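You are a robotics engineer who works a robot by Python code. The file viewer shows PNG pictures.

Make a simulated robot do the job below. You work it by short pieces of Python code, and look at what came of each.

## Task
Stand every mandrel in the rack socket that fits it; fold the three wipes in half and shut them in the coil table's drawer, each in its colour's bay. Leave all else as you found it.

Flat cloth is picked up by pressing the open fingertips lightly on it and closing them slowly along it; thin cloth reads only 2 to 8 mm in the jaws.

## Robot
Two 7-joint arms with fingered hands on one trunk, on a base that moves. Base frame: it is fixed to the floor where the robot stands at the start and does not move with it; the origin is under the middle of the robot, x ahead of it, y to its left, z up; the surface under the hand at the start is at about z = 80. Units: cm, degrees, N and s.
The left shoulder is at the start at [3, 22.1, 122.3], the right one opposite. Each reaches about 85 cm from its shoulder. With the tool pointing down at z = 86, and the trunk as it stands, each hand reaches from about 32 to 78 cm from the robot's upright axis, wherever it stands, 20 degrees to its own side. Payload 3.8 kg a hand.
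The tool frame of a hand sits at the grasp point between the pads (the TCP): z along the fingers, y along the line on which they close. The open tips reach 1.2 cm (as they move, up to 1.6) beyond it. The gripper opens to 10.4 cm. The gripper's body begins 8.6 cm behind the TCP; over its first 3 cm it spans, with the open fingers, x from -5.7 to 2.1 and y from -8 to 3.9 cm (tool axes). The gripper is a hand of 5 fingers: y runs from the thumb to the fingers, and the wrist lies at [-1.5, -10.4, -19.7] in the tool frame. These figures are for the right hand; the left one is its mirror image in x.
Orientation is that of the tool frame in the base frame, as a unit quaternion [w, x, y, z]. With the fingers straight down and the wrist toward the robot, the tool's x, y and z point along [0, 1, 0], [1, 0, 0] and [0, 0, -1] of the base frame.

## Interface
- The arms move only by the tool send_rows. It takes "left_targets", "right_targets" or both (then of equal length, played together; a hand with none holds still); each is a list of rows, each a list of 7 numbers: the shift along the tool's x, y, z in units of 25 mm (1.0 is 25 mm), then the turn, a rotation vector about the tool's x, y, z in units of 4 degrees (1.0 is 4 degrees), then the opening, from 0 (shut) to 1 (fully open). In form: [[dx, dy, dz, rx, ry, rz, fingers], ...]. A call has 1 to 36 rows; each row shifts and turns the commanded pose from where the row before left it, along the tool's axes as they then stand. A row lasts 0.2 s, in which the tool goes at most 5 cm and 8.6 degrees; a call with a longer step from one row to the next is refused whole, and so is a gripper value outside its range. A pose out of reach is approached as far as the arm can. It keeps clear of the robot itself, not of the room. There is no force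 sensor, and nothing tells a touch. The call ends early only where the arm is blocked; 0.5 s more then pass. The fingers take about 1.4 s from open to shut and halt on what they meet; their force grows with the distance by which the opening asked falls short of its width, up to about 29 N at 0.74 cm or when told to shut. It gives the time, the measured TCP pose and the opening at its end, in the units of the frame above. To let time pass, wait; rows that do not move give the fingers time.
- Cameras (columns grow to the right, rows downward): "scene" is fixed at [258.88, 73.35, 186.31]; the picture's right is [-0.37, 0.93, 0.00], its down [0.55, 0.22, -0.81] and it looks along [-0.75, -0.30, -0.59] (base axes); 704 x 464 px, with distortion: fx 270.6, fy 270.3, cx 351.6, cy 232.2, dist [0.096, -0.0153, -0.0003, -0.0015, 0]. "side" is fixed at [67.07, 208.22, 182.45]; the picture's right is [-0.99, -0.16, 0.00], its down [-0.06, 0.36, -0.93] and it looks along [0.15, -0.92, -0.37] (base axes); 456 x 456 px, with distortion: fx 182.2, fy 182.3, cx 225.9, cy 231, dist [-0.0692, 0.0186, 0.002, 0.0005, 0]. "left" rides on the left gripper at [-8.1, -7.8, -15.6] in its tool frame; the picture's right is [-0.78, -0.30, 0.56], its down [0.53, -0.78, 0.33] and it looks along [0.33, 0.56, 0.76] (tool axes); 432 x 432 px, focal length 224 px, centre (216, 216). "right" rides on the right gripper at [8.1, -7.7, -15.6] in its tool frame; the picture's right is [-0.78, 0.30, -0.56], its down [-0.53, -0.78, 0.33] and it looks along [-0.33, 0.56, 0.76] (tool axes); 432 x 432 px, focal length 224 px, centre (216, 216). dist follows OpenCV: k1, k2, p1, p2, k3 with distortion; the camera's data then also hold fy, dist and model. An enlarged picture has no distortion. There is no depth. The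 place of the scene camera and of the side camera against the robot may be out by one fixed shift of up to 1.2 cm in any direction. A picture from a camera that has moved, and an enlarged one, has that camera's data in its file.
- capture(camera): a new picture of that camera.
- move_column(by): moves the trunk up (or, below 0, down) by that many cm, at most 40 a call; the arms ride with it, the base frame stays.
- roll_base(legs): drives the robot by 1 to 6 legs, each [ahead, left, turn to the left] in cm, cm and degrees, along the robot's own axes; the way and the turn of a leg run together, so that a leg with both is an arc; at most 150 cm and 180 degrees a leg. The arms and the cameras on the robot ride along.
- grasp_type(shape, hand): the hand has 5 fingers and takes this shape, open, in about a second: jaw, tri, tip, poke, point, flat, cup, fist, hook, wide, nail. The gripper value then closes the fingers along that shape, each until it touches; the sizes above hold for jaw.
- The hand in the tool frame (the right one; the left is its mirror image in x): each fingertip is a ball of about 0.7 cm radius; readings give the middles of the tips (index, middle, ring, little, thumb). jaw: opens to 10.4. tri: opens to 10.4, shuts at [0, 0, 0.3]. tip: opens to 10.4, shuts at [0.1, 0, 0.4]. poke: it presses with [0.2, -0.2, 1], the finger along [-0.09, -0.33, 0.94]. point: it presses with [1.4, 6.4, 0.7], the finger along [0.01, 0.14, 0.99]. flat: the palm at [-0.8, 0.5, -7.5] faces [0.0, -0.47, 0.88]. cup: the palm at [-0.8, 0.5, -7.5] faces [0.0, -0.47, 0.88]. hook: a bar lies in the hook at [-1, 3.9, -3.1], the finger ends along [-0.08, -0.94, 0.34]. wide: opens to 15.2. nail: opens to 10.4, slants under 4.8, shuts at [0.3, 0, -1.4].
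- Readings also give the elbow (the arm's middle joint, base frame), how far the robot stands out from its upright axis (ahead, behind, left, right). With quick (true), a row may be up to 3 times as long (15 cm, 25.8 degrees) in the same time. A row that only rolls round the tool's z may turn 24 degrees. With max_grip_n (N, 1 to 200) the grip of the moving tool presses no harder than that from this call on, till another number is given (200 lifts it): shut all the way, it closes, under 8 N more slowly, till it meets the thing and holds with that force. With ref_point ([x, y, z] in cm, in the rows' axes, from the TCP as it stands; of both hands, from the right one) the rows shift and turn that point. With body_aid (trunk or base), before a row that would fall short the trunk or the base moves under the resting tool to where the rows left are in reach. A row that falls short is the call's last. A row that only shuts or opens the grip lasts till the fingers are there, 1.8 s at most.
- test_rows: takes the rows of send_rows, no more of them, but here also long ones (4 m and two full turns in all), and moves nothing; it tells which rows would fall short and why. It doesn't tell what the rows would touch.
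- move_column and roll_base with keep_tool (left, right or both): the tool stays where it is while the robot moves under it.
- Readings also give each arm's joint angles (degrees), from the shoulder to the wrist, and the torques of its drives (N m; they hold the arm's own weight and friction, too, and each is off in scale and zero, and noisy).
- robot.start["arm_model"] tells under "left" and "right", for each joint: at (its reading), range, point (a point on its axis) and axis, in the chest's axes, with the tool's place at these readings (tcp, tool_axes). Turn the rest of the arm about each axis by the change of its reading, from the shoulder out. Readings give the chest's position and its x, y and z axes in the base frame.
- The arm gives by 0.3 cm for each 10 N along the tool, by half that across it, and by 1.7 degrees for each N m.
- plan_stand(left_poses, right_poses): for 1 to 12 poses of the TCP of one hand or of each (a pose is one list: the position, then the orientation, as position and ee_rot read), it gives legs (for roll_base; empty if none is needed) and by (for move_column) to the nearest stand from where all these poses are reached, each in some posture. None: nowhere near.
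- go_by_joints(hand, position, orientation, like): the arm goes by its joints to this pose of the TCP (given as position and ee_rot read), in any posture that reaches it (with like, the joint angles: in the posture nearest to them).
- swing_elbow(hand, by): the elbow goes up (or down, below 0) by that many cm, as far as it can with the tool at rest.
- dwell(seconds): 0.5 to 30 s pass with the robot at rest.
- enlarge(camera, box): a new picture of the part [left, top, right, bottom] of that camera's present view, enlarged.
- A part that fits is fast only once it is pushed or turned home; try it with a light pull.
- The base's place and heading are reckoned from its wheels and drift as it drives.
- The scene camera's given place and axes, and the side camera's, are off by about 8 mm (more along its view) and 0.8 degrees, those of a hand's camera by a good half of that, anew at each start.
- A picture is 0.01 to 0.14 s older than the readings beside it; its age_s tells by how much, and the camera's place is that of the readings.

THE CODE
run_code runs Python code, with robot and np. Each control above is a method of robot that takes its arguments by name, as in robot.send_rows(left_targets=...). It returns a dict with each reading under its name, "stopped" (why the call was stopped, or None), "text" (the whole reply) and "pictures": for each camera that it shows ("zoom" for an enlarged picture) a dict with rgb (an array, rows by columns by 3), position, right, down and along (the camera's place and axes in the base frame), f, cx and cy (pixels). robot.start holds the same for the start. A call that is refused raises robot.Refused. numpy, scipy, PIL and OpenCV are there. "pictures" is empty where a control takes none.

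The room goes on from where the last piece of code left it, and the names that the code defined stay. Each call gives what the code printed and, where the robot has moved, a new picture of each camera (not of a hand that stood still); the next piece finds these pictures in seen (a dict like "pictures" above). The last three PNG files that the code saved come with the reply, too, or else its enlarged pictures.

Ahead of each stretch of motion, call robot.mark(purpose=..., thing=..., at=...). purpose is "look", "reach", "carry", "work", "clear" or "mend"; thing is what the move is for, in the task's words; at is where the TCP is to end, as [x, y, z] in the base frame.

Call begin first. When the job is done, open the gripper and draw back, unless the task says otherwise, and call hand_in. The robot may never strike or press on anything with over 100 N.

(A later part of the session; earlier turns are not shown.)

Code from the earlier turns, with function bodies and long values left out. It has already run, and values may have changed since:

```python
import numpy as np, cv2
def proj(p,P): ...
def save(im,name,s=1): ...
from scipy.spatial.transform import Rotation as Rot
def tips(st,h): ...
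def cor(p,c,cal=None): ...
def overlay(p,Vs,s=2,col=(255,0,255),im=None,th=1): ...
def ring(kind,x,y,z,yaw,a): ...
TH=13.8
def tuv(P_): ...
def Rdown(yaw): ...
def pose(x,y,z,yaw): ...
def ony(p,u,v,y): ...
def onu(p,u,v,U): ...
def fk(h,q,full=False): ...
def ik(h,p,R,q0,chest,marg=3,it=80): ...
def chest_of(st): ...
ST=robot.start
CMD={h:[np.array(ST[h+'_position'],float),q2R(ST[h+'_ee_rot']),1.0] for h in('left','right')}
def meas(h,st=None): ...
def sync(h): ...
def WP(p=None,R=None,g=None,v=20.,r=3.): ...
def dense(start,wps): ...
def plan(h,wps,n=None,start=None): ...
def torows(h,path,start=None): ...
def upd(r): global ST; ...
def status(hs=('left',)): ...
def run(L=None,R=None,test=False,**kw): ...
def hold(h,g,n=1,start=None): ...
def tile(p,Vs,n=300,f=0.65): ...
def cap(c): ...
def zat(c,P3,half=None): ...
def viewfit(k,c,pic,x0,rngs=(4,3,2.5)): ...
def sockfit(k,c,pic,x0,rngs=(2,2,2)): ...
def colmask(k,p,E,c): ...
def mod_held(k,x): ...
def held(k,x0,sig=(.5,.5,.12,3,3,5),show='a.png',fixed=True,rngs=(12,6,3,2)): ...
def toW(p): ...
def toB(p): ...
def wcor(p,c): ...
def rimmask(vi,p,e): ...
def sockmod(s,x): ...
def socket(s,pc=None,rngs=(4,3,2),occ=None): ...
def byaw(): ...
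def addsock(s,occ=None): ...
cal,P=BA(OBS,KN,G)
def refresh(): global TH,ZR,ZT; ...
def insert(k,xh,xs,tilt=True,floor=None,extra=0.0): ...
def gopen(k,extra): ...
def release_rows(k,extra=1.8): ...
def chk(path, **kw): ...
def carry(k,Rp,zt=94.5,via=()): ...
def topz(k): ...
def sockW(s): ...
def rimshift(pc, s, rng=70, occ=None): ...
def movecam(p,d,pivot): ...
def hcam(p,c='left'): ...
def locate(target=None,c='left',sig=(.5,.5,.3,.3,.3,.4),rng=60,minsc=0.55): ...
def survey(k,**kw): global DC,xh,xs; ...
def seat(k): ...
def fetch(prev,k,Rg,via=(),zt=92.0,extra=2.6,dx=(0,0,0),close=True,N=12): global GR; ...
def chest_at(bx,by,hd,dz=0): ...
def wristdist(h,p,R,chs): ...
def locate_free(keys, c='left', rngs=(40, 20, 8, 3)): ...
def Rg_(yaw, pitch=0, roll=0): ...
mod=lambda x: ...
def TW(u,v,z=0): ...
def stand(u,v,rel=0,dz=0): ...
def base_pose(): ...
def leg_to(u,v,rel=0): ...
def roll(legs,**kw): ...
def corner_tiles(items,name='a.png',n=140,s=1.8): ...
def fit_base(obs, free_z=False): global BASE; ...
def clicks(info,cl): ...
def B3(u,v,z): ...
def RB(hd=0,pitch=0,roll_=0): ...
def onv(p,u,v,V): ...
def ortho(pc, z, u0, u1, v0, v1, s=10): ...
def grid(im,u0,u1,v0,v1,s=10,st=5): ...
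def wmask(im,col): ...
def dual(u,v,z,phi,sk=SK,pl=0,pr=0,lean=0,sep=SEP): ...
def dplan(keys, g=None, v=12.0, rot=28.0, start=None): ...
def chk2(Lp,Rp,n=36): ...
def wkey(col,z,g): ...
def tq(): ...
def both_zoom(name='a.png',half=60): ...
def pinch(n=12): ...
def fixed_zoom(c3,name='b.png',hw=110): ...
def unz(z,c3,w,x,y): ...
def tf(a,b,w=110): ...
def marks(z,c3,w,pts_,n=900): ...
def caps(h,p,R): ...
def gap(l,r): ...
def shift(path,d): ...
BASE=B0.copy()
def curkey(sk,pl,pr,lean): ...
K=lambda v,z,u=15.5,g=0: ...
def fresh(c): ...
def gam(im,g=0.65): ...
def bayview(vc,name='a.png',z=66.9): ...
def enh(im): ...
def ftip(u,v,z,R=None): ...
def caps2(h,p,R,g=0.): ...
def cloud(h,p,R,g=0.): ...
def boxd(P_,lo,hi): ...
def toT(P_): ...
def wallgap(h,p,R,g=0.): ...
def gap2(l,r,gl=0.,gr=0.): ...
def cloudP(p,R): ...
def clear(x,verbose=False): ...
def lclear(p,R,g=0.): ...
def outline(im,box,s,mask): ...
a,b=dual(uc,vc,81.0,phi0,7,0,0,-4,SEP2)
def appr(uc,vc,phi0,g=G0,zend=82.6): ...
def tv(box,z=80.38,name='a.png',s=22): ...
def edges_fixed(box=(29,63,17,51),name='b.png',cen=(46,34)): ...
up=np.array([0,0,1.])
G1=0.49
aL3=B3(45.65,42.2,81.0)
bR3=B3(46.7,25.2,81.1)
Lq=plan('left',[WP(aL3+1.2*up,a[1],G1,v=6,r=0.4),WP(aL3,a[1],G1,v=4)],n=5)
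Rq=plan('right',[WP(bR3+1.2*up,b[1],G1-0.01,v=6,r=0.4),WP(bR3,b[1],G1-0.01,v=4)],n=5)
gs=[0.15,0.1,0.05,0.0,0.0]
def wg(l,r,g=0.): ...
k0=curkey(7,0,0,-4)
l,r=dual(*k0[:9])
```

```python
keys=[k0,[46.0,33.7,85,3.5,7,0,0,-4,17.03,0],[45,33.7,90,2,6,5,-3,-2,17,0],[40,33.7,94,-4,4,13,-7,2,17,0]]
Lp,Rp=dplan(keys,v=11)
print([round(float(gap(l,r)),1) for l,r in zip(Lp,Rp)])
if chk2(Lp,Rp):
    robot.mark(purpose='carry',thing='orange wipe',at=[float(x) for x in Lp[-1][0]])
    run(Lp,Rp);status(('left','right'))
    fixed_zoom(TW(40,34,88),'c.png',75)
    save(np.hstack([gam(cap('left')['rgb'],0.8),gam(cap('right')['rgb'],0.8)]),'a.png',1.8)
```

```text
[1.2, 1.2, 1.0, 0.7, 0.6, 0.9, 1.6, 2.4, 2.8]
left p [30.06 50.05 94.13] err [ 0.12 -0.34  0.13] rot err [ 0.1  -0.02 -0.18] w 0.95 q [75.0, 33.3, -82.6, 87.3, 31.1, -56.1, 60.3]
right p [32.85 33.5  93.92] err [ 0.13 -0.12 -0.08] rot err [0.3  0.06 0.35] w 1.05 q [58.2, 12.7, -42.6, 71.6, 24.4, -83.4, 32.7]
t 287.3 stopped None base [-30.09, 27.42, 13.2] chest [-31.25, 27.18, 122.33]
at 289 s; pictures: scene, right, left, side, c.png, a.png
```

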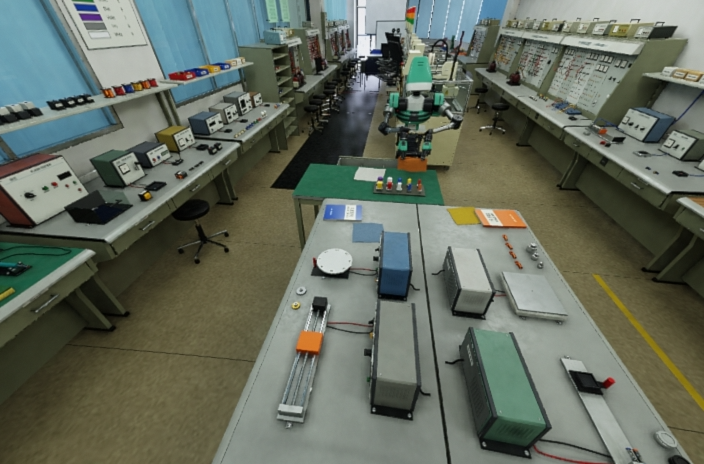

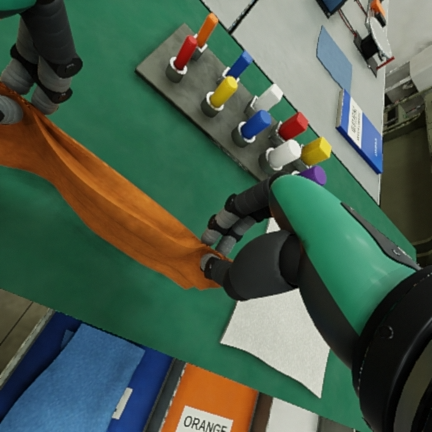

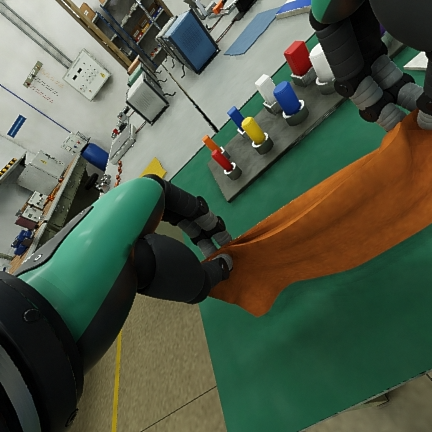

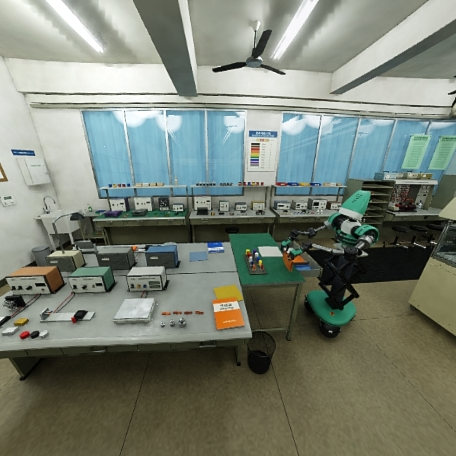

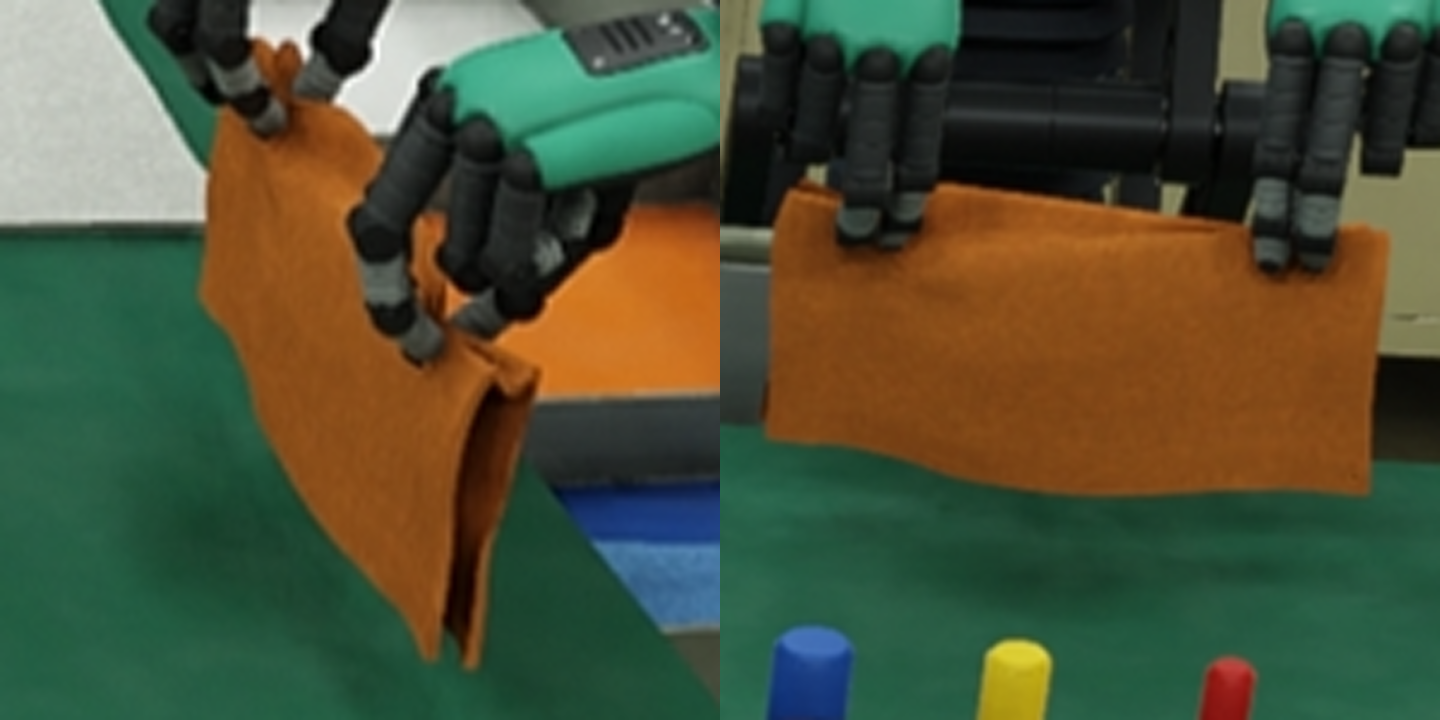

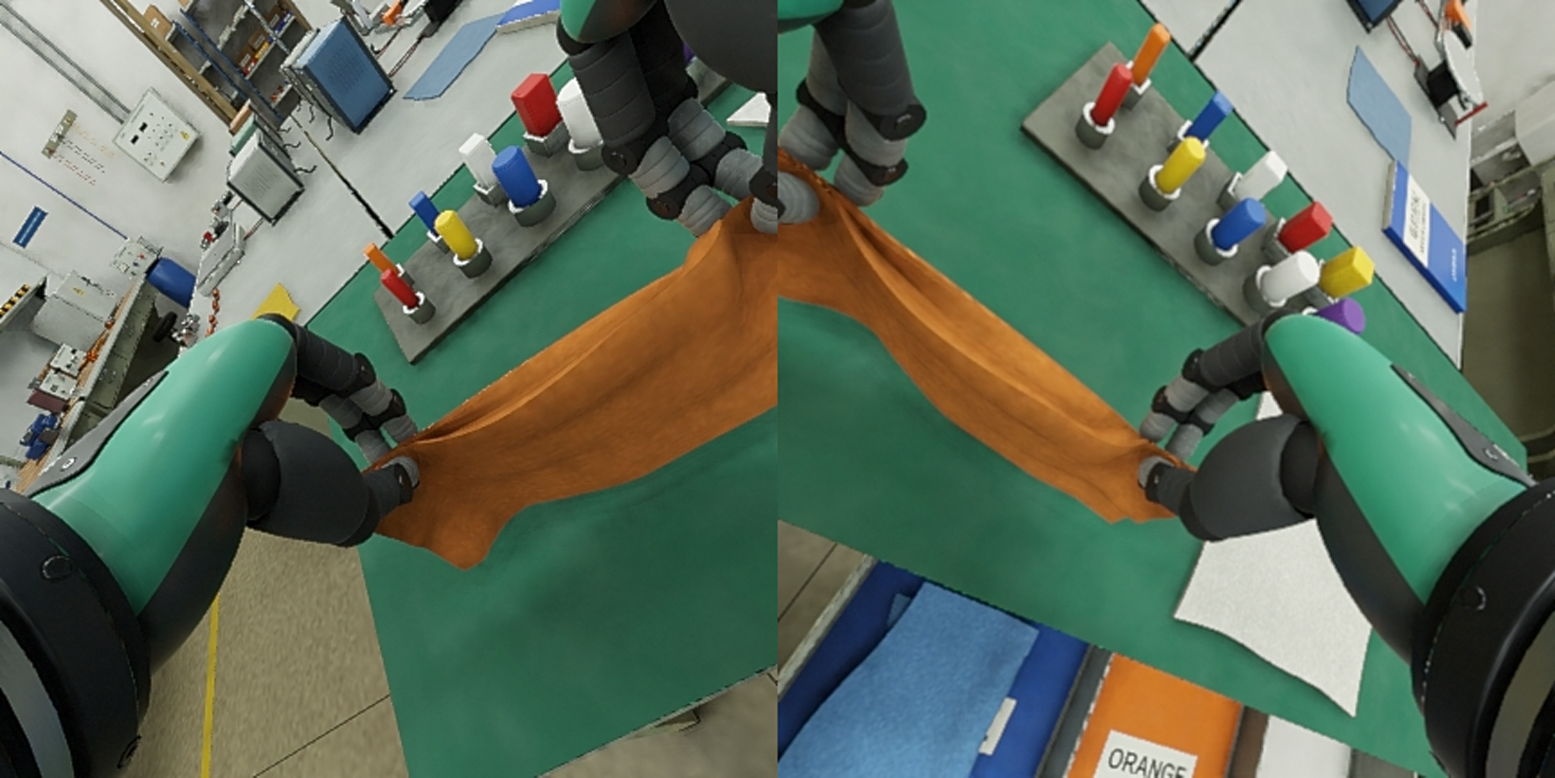

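```python
def cur_stand():
    b_,h_=base_pose();t=tuv(toW(b_));return np.array([t[0],t[1],h_+byaw()-TH])
def k_equiv(k,stand):
    # key in table frame at a future stand -> the same pose relative to the robot at its present stand
    c=cur_stand();d=np.radians(c[2]-stand[2]);M=np.array([[np.cos(d),-np.sin(d)],[np.sin(d),np.cos(d)]])
    k=list(k);q=c[:2]+M@(np.array(k[:2])-stand[:2]);k[0],k[1]=q;k[3]+=c[2]-stand[2];return k
def laykeys(vb,uc=15.7,ln=11):
    # vb: bay centre; left hand far, laid toward +v
    o=[-90,4,16,-8,ln,17]
    return [[uc,vb-7.5,92]+o+[0],[uc,vb-7.5,78]+o+[0],[uc,vb-3.6,75]+o+[0],[uc,vb+0.8,71.3]+o+[0],[uc,vb+3.2,68.9]+o+[0]]
kc=keys[-1]
for stand in (np.array([-24,19,-28.]),np.array([-24,14,-20.]),np.array([-24,22,-35.])):
    LK=[k_equiv(k,stand) for k in laykeys(-2.05)]
    mid=[(kc[0]+LK[0][0])/2+2,(kc[1]+LK[0][1])/2,94,(kc[3]+LK[0][3])/2,4,16,-8,7,17,0]
    Lp,Rp=dplan([kc,mid]+LK+[k_equiv([15.7,3,72,-90,4,16,-8,11,17,.25],stand),k_equiv([15.7,3,86,-80,4,10,-8,5,19,.4],stand)])
    print(stand,np.round(LK[0],1),len(Lp),round(min(gap(l,r) for l,r in zip(Lp,Rp)),1),chk2(Lp,Rp))
```

```text
[-24.  19. -28.] [ 25.3  27.   92.  -62.2   4.   16.   -8.   11.   17.    0. ] 32 1.7 True
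[-24.  14. -20.] [ 22.2  25.   92.  -70.2   4.   16.   -8.   11.   17.    0. ] 34 1.7 True
[-24.  22. -35.] [ 27.5  30.5  92.  -55.2   4.   16.   -8.   11.   17.    0. ] 31 1.7 True
at 289 s; pictures: scene, side
```

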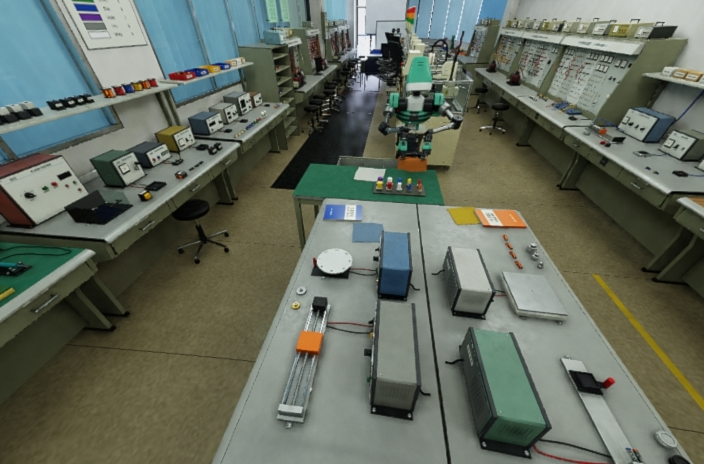

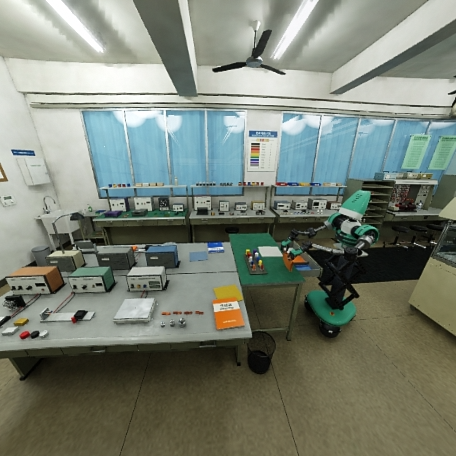

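```python
stand=np.array([-24,17,-25.])
LK=[k_equiv(k,stand) for k in laykeys(-2.05)]
mid=[(kc[0]+LK[0][0])/2+1,(kc[1]+LK[0][1])/2,94,(kc[3]+LK[0][3])/2,4,16,-8,7,17,0]
Lp,Rp=dplan([kc,mid,LK[0]],v=12,rot=30)
if chk2(Lp,Rp):
    robot.mark(purpose='carry',thing='orange wipe',at=[float(x) for x in dual(*laykeys(-2.05)[0][:9])[0][0]])
    r=run(Lp,Rp)
    if not r['stopped']:
        lg=leg_to(*stand);print(lg);roll([lg])
    status(('left','right'))
    print(toT(meas('left')[0]),toT(meas('right')[0]))
    fixed_zoom(TW(16,-8,86),'c.png',85)
    save(np.hstack([gam(cap('left')['rgb'],0.8),gam(cap('right')['rgb'],0.8)]),'a.png',1.8)
    for c in('left','right'):
        print(c,{k:proj(fresh(c),P[k])[0].round() for k in('wh_nl','wh_nr','wh_fl','wh_fr')})
```

```text
[2.8356641001475973, -16.69161384976604, -24.771063804942408]
base [-23.85  17.25   0.  ] -24.528936195057593 None
left p [26.21 -3.28 91.96] err [-0.01 -0.27 -0.04] rot err [-0.02 -0.05  0.08] w 0.92 q [83.8, 32.1, -99.9, 89.4, 78.6, -20.8, -10.1]
right p [ 9.62 -7.35 91.97] err [-0.09 -0.25 -0.03] rot err [0.03 0.2  0.24] w 0.77 q [78.5, 31.3, -89.4, 109.1, 62.1, -115.3, 131.9]
t 294.9 stopped None base [-26.95, 11.18, -11.1] chest [-28.12, 11.41, 122.53]
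[24.5  -9.16 91.96] [ 7.42 -9.26 91.97]
left {'wh_nl': array([309., 664.]), 'wh_nr': array([239., 292.]), 'wh_fl': array([125., 585.]), 'wh_fr': array([149., 348.])}
right {'wh_nl': array([-995.,  309.]), 'wh_nr': array([-38.,  36.]), 'wh_fl': array([2828., 1027.]), 'wh_fr': array([-740., -646.])}
at 296 s; pictures: scene, right, left, side, c.png, a.png
```

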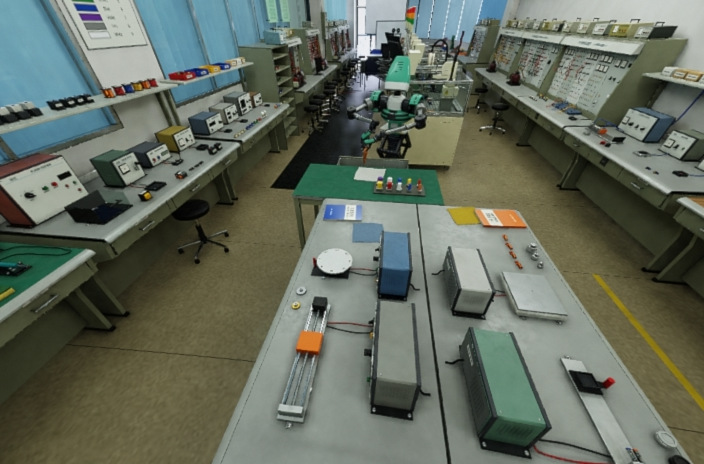

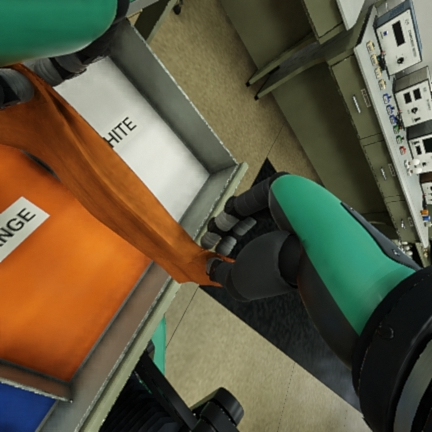

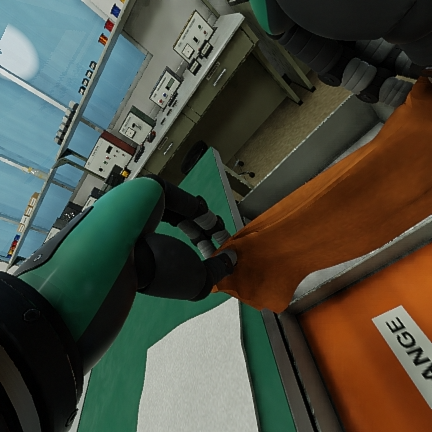

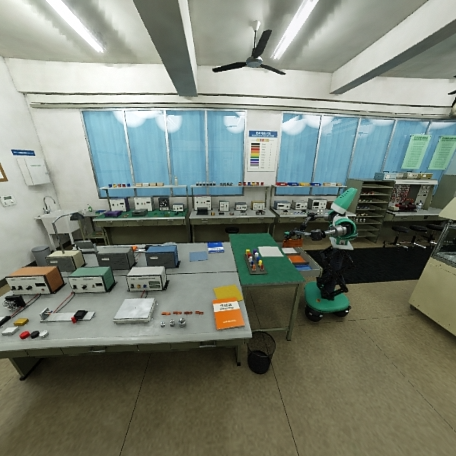

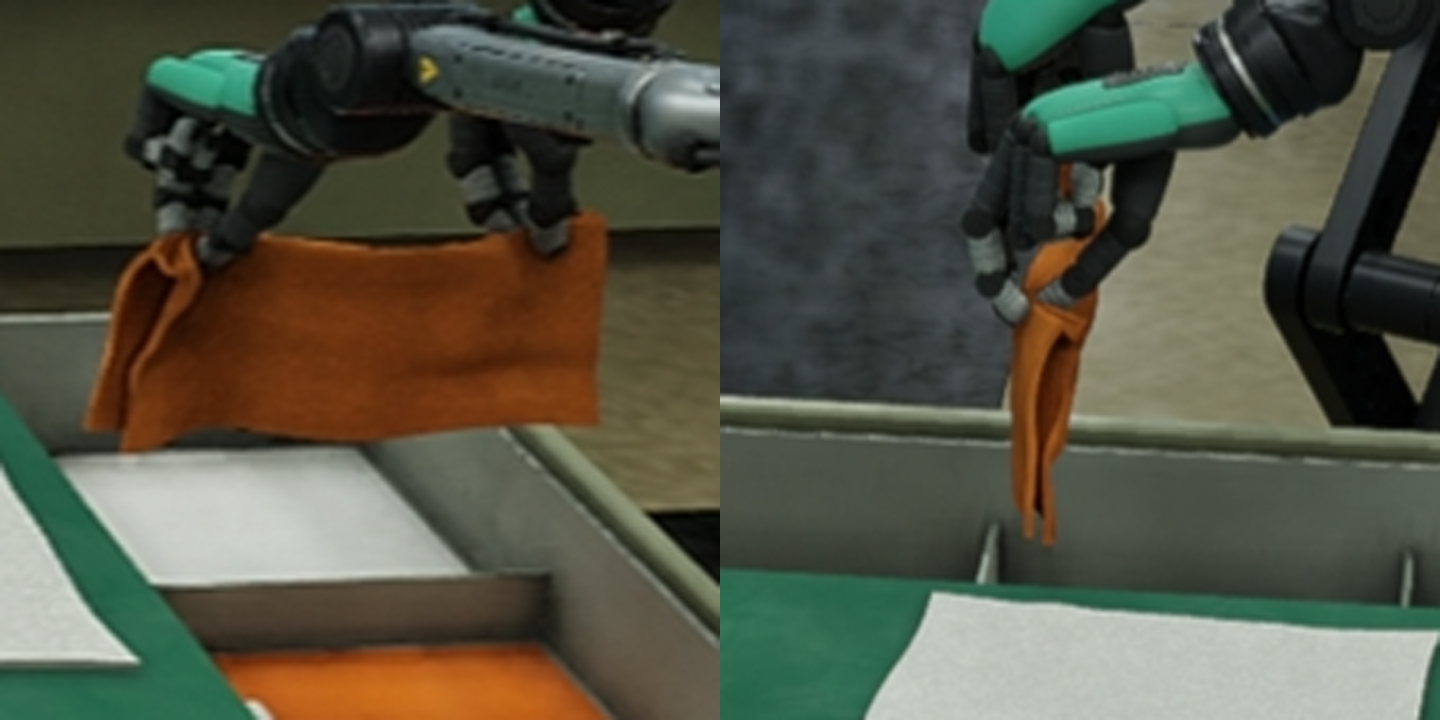

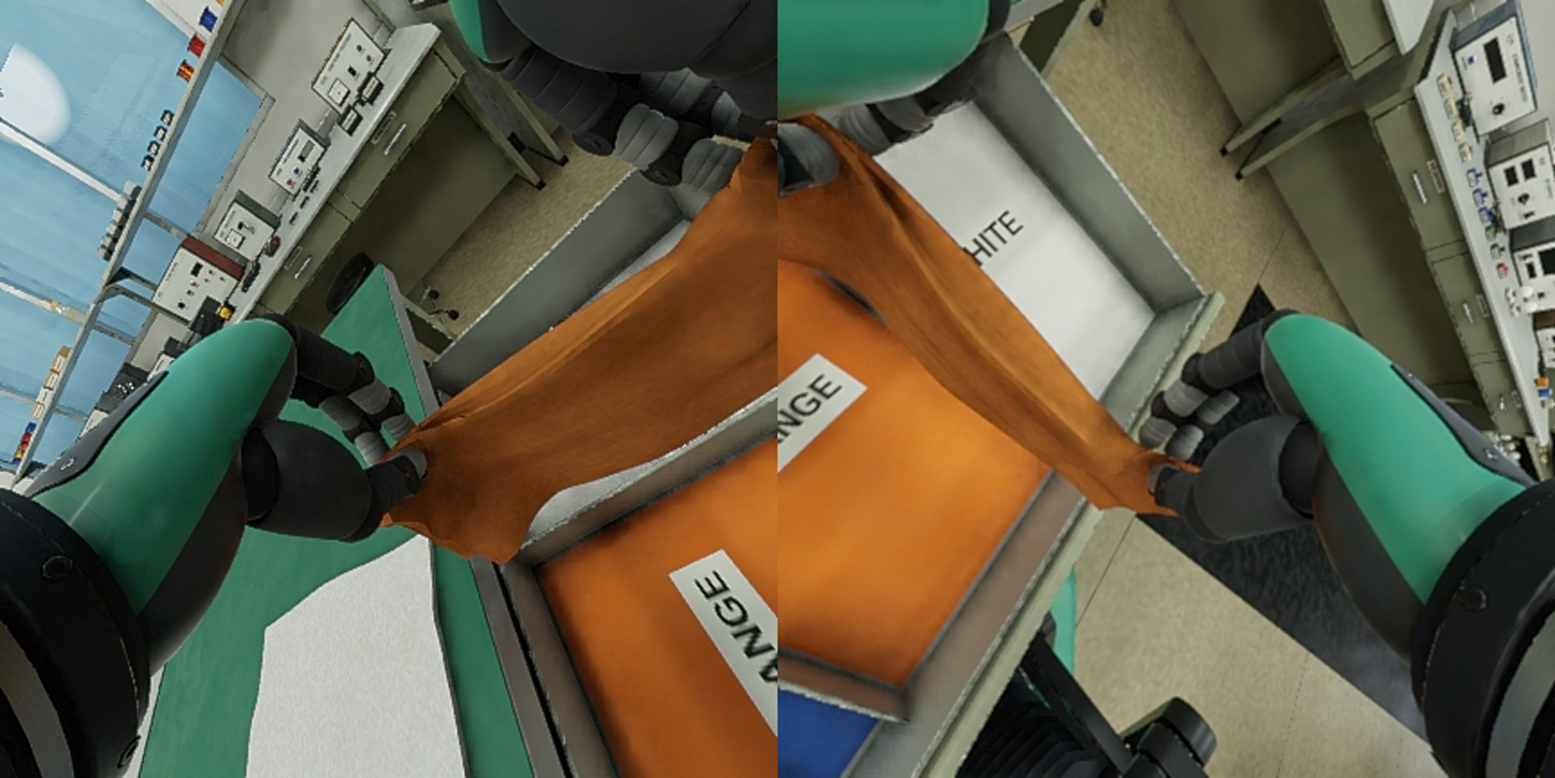

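```python
info=corner_tiles([('left','wh_nr',P['wh_nr']),('left','wh_fr',P['wh_fr'])],'b.png',n=140,s=2.5)
box=(-4,36,-40,14)
save(np.hstack([grid(gam(ortho(fresh('right'),66.4,*box,s=14),0.8),*box,s=14,st=2),grid(gam(ortho(fresh('left'),66.4,*box,s=14),0.8),*box,s=14,st=2)]),'a.png')
c3=TW(16,-9,86);w=85
zS=cor(zat('side',c3),'side');zC=cor(zat('scene',c3),'scene')
print('far corners',tf((85,430),(1030,540),85),tf((125,451),(1048,546),85))
print('near corner', onv(zS,*unz(zS,c3,85,598,425),-9.5), 'near top',onv(zS,*unz(zS,c3,85,606,215),-9.5))
save(np.hstack([marks(zS,c3,85,list(tips(ST,'left')@BASE[:3,:3].T+BASE[:3,3])+list(tips(ST,'right')@BASE[:3,:3].T+BASE[:3,3]),720),marks(zC,c3,114,list(tips(ST,'left')@BASE[:3,:3].T+BASE[:3,3]),720)]),'c.png')
```

```text
far corners (array([ 29.08, -10.11,  81.82]), array([0.06, 0.06])) (array([27.2 , -9.39, 80.85]), array([0.15, 0.15]))
near corner [ 2.61 -9.5  81.58] near top [ 4.13 -9.5  93.22]
at 296 s; pictures: b.png, a.png, c.png
```

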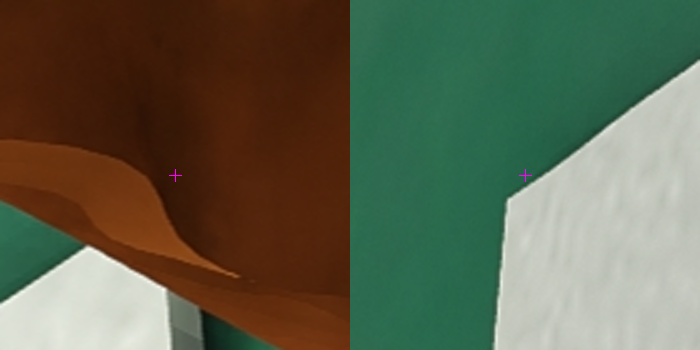

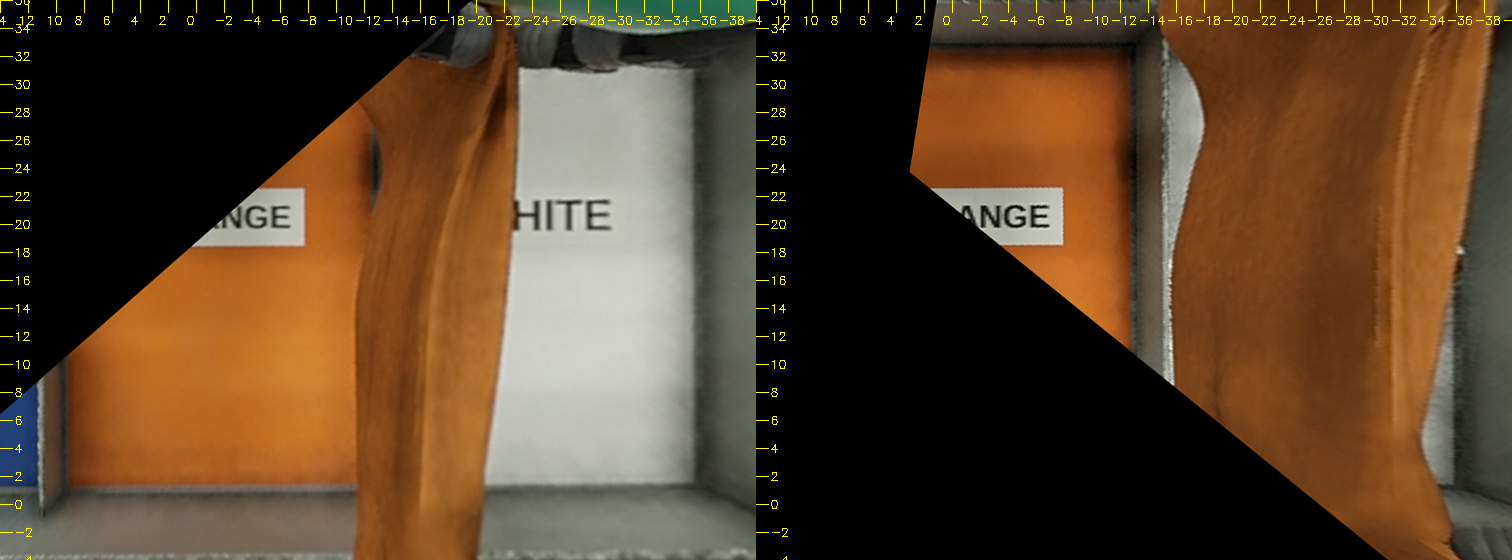

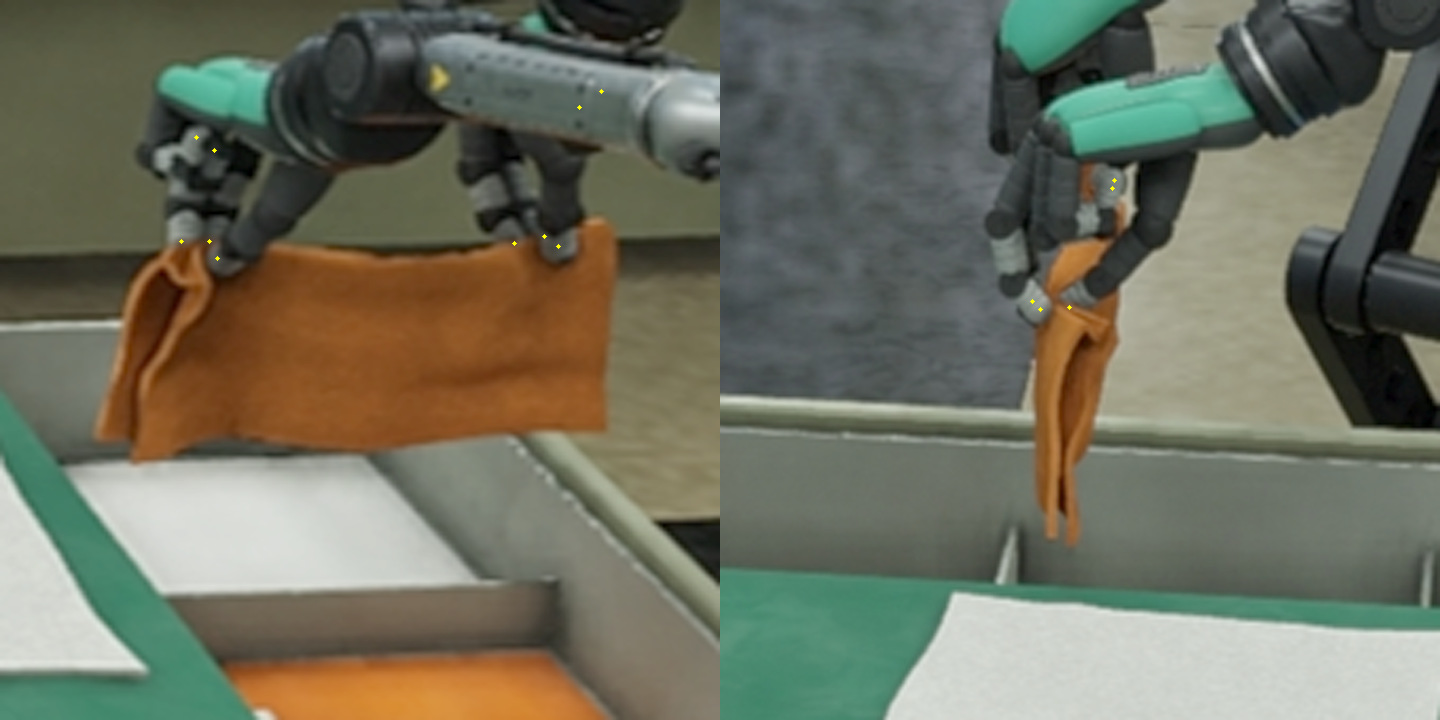

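```python
sync('left');sync('right')
k0=curkey(4,16,-8,11);print(np.round(k0,2))
o=[-90,4,16,-8,11,17.05]
uc=15.8
keys=[k0,[uc,-10.3,86]+o+[0],[uc,-10.5,77.8]+o+[0],[uc,-8,75.6]+o+[0],[uc,-3.5,72.6]+o+[0],[uc,-0.6,70.3]+o+[0],[uc,1.2,68.9]+o+[0]]
Lp,Rp=dplan(keys,v=9)
W_=[wg(l,r) for l,r in zip(Lp,Rp)];print({k:min(w[k] for w in W_) for k in W_[0]},min(gap(l,r) for l,r in zip(Lp,Rp)))
if chk2(Lp,Rp):
    robot.mark(purpose='carry',thing='orange wipe',at=[float(x) for x in Lp[-1][0]])
    run(Lp,Rp);status(('left','right'))
    for h in('left','right'): print(h,toT(tips(ST,h))[[0,1,4]].round(2))
    bayview(-2,'b.png')
    save(np.hstack([gam(cap('left')['rgb'],0.8),gam(cap('right')['rgb'],0.8)]),'a.png',1.8)
```

```text
[ 15.96  -9.21  91.96 -89.64   4.    16.    -8.    11.    17.08   0.  ]
{'left': 14.3, 'right': 22.1, 'front': 0.9, 'table': 0.7, 'd1': 1.9, 'd2': 6.6} 1.726220303766433
left p [23.48  6.75 69.01] err [-0.15 -0.    0.11] rot err [ 0.04 -0.22  0.11] w 0.92 q [41.6, 31.9, -73.9, 68.2, 110.7, -18.1, -81.7]
right p [ 7.1   2.78 69.  ] err [ 0.05 -0.02  0.1 ] rot err [ 0.   -0.23 -0.14] w 0.77 q [61.9, 5.4, -109.2, 75.6, 51.7, -92.8, 142.0]
t 300.1 stopped None base [-26.95, 11.19, -11.1] chest [-28.13, 11.29, 122.5]
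left [[23.32 -0.37 68.84]
 [25.02  0.19 69.13]
 [23.67  1.51 68.78]]
right [[ 8.12  0.25 68.53]
 [ 6.43 -0.05 68.65]
 [ 6.65  1.95 69.02]]
at 300 s; pictures: scene, right, left, side, b.png, a.png
```

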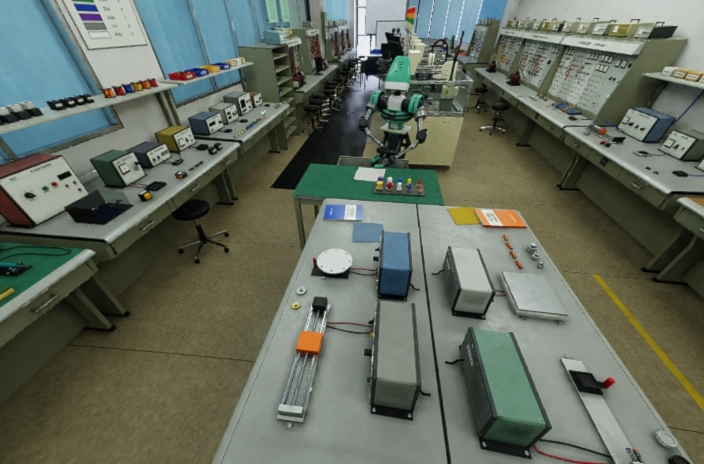

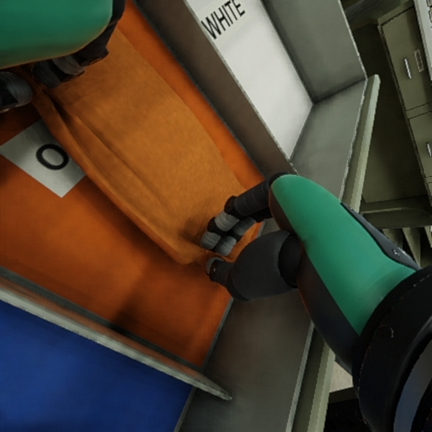

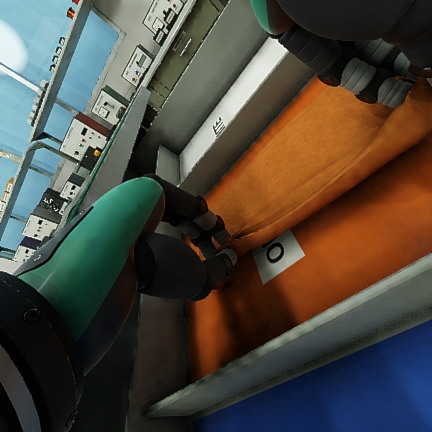

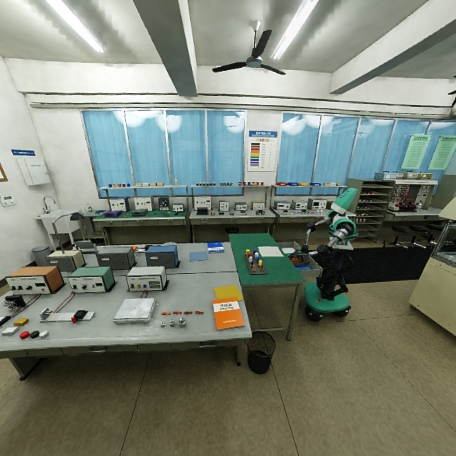

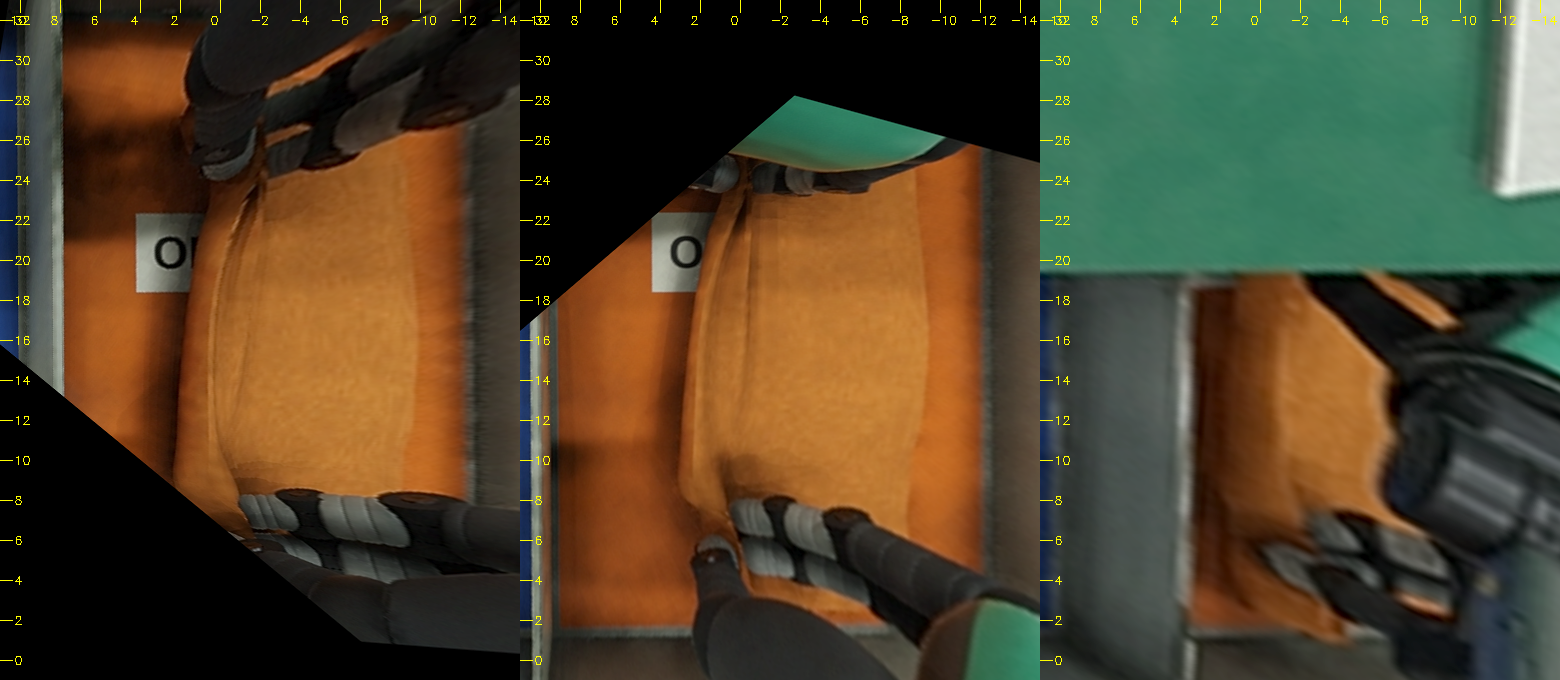

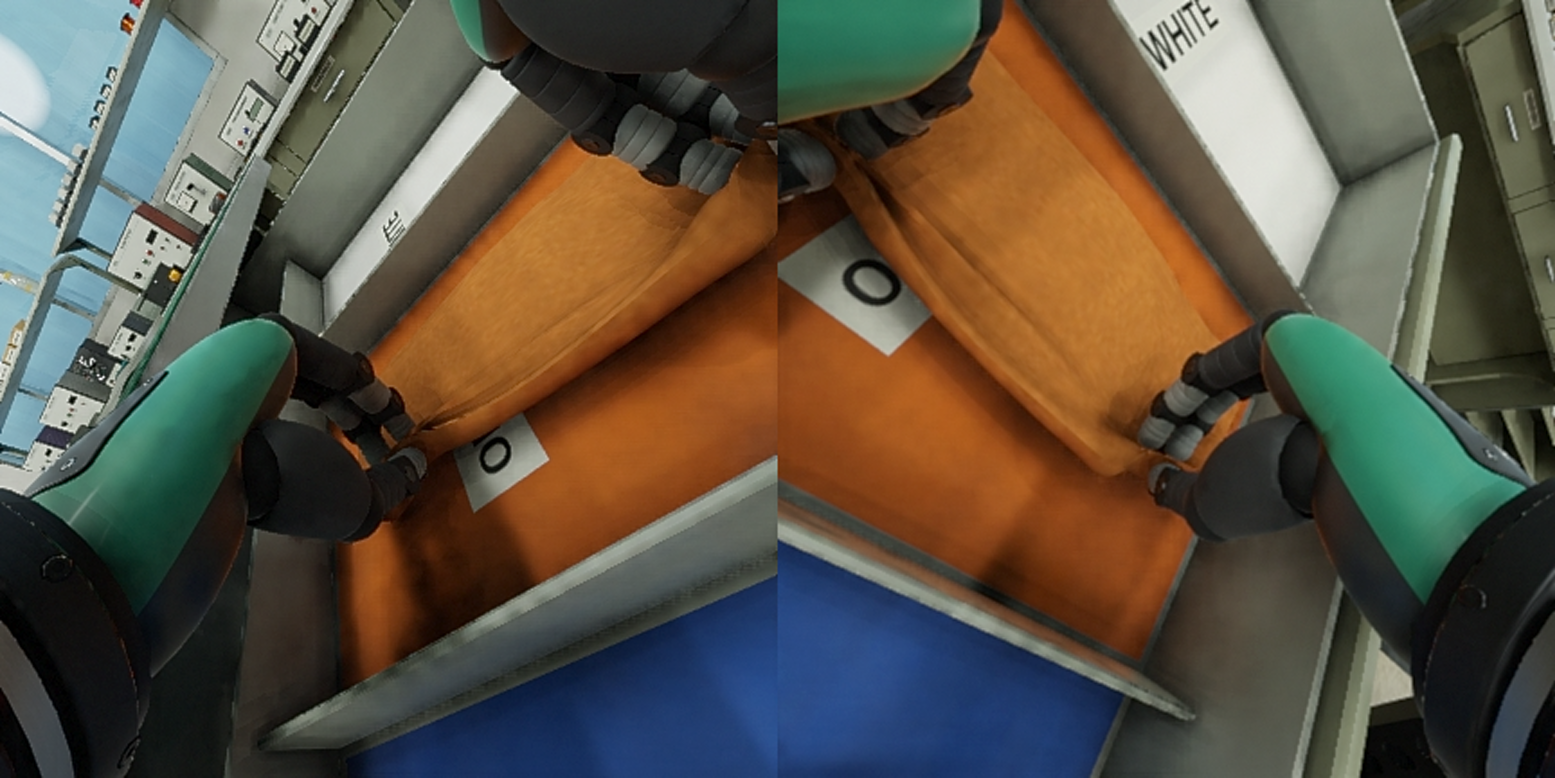

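```python
G2=0.42
keys=[keys[-1],[uc,1.9,68.9]+o+[0.24],[uc,3.9,69.9]+o+[0.24],[uc,4.6,73]+o+[0.24],[uc+0.3,4.2,79,-82,4,16,-8,9,17.05,0.26],[15,2.5,86,-55,5,12,-6,3,18.5,0.34],[13.5,0.25,88,-24.5,7,0,0,-4,20,G2]]
Lp,Rp=dplan(keys,v=12,rot=32)
W_=[wg(l,r,l[2]) for l,r in zip(Lp,Rp)];print({k:min(w[k] for w in W_) for k in W_[0]},min(gap(l,r) for l,r in zip(Lp,Rp)))
for l,w in list(zip(Lp,W_))[:12]: print(toT(l[0]).round(1),round(l[2],2),w)
print(chk2(Lp,Rp),len(Lp))
```

```text
{'left': 13.2, 'right': 25.7, 'front': 0.9, 'table': 0.7, 'd1': 0.4, 'd2': 9.8} 1.7262203037664312
[24.3  1.4 68.9] 0.08 {'left': 14.1, 'right': 31.8, 'front': 0.9, 'table': 0.8, 'd1': 1.5, 'd2': 9.8}
[24.3  2.4 69.2] 0.23 {'left': 13.4, 'right': 32.8, 'front': 0.9, 'table': 0.8, 'd1': 0.4, 'd2': 10.4}
[24.3  4.1 70.8] 0.24 {'left': 13.2, 'right': 34.5, 'front': 0.9, 'table': 0.8, 'd1': 1.2, 'd2': 12.4}
[24.3  4.6 73.1] 0.24 {'left': 14.6, 'right': 34.8, 'front': 1.4, 'table': 0.7, 'd1': 2.6, 'd2': 13.5}
[24.4  4.9 75.5] 0.25 {'left': 16.3, 'right': 34.4, 'front': 3.3, 'table': 0.9, 'd1': 4.4, 'd2': 14.3}
[24.5  5.3 77.9] 0.26 {'left': 18.2, 'right': 33.8, 'front': 5.2, 'table': 2.8, 'd1': 6.6, 'd2': 15.1}
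[24.4  5.7 80. ] 0.27 {'left': 20.0, 'right': 33.0, 'front': 6.2, 'table': 4.6, 'd1': 8.5, 'd2': 15.8}
[24.1  6.2 81.4] 0.29 {'left': 20.8, 'right': 32.0, 'front': 6.9, 'table': 5.6, 'd1': 9.9, 'd2': 16.2}
[23.8  6.7 82.7] 0.3 {'left': 21.1, 'right': 31.1, 'front': 7.8, 'table': 6.6, 'd1': 11.2, 'd2': 16.7}
[23.3  7.2 84.1] 0.32 {'left': 21.5, 'right': 30.4, 'front': 8.9, 'table': 7.7, 'd1': 12.6, 'd2': 17.4}
[22.8  7.6 85.3] 0.33 {'left': 22.0, 'right': 29.8, 'front': 10.0, 'table': 9.0, 'd1': 13.9, 'd2': 18.2}
[22.2  8.  86.1] 0.35 {'left': 22.4, 'right': 29.1, 'front': 10.6, 'table': 10.1, 'd1': 14.7, 'd2': 18.7}
True 19
at 300 s; pictures: scene, side
```

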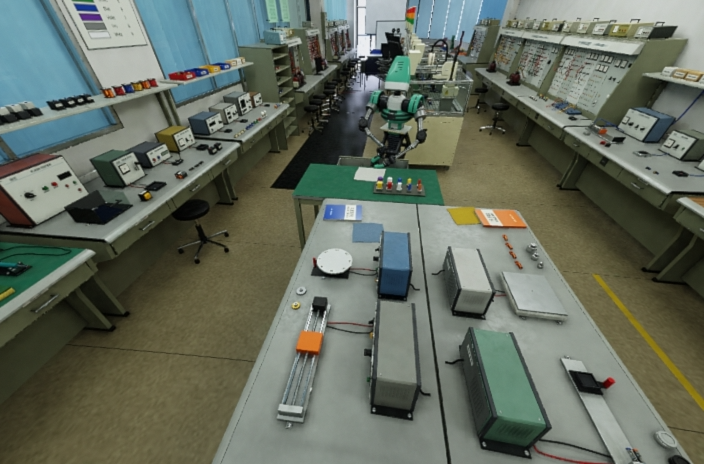

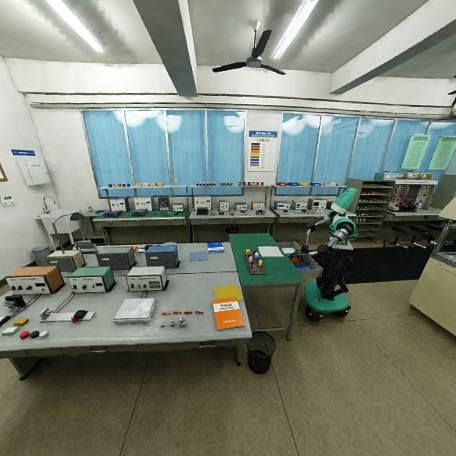

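```python
def rows_from(keys_):
    L_=[];R_=[]
    for x in keys_:
        a_,b_=dual(*x[:9]);L_.append((a_[0],a_[1],float(x[9])));R_.append((b_[0],b_[1],float(x[9])))
    return L_,R_
rel=[[uc,1.3,68.9]+o+[0.13],[uc,1.5,68.9]+o+[0.2],[uc,1.8,68.95]+o+[0.24],[uc,2.3,69.1]+o+[0.24],[uc,3.0,69.45]+o+[0.24],[uc,3.7,69.9]+o+[0.24]]
L1,R1=rows_from(rel)
L2,R2_=dplan([rel[-1],[uc,4.6,71]+o+[0.24],[uc,4.6,74]+o+[0.24]]+keys[4:],v=12,rot=32)
Lp,Rp=L1+L2,R1+R2_
W_=[wg(l,r,l[2]) for l,r in zip(Lp,Rp)];print({k:min(w[k] for w in W_) for k in W_[0]})
if chk2(Lp,Rp):
    robot.mark(purpose='clear',thing='orange wipe',at=[float(x) for x in Lp[-1][0]])
    run(Lp,Rp);status(('left','right'))
    bayview(-2,'a.png')
    save(np.hstack([gam(zat(c,B3(16,-3,67),110)['rgb'],0.8) for c in('left','right')]),'b.png',1.8)
```

```text
{'left': 12.9, 'right': 25.7, 'front': 0.9, 'table': 0.7, 'd1': 0.2, 'd2': 9.5}
left p [15.24 13.12 88.03] err [-0.   -0.01  0.03] rot err [0.25 0.15 0.08] w 4.23 q [35.7, 49.7, -57.6, 127.8, 23.1, -74.9, 61.4]
right p [11.47 -6.53 88.04] err [ 0.07 -0.03  0.04] rot err [-0.03 -0.1   0.1 ] w 4.28 q [94.7, 50.9, -119.0, 127.8, 31.1, -59.1, 93.7]
t 305.4 stopped None base [-26.95, 11.19, -11.1] chest [-28.13, 11.27, 122.45]
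at 305 s; pictures: scene, right, left, side, a.png, b.png
```

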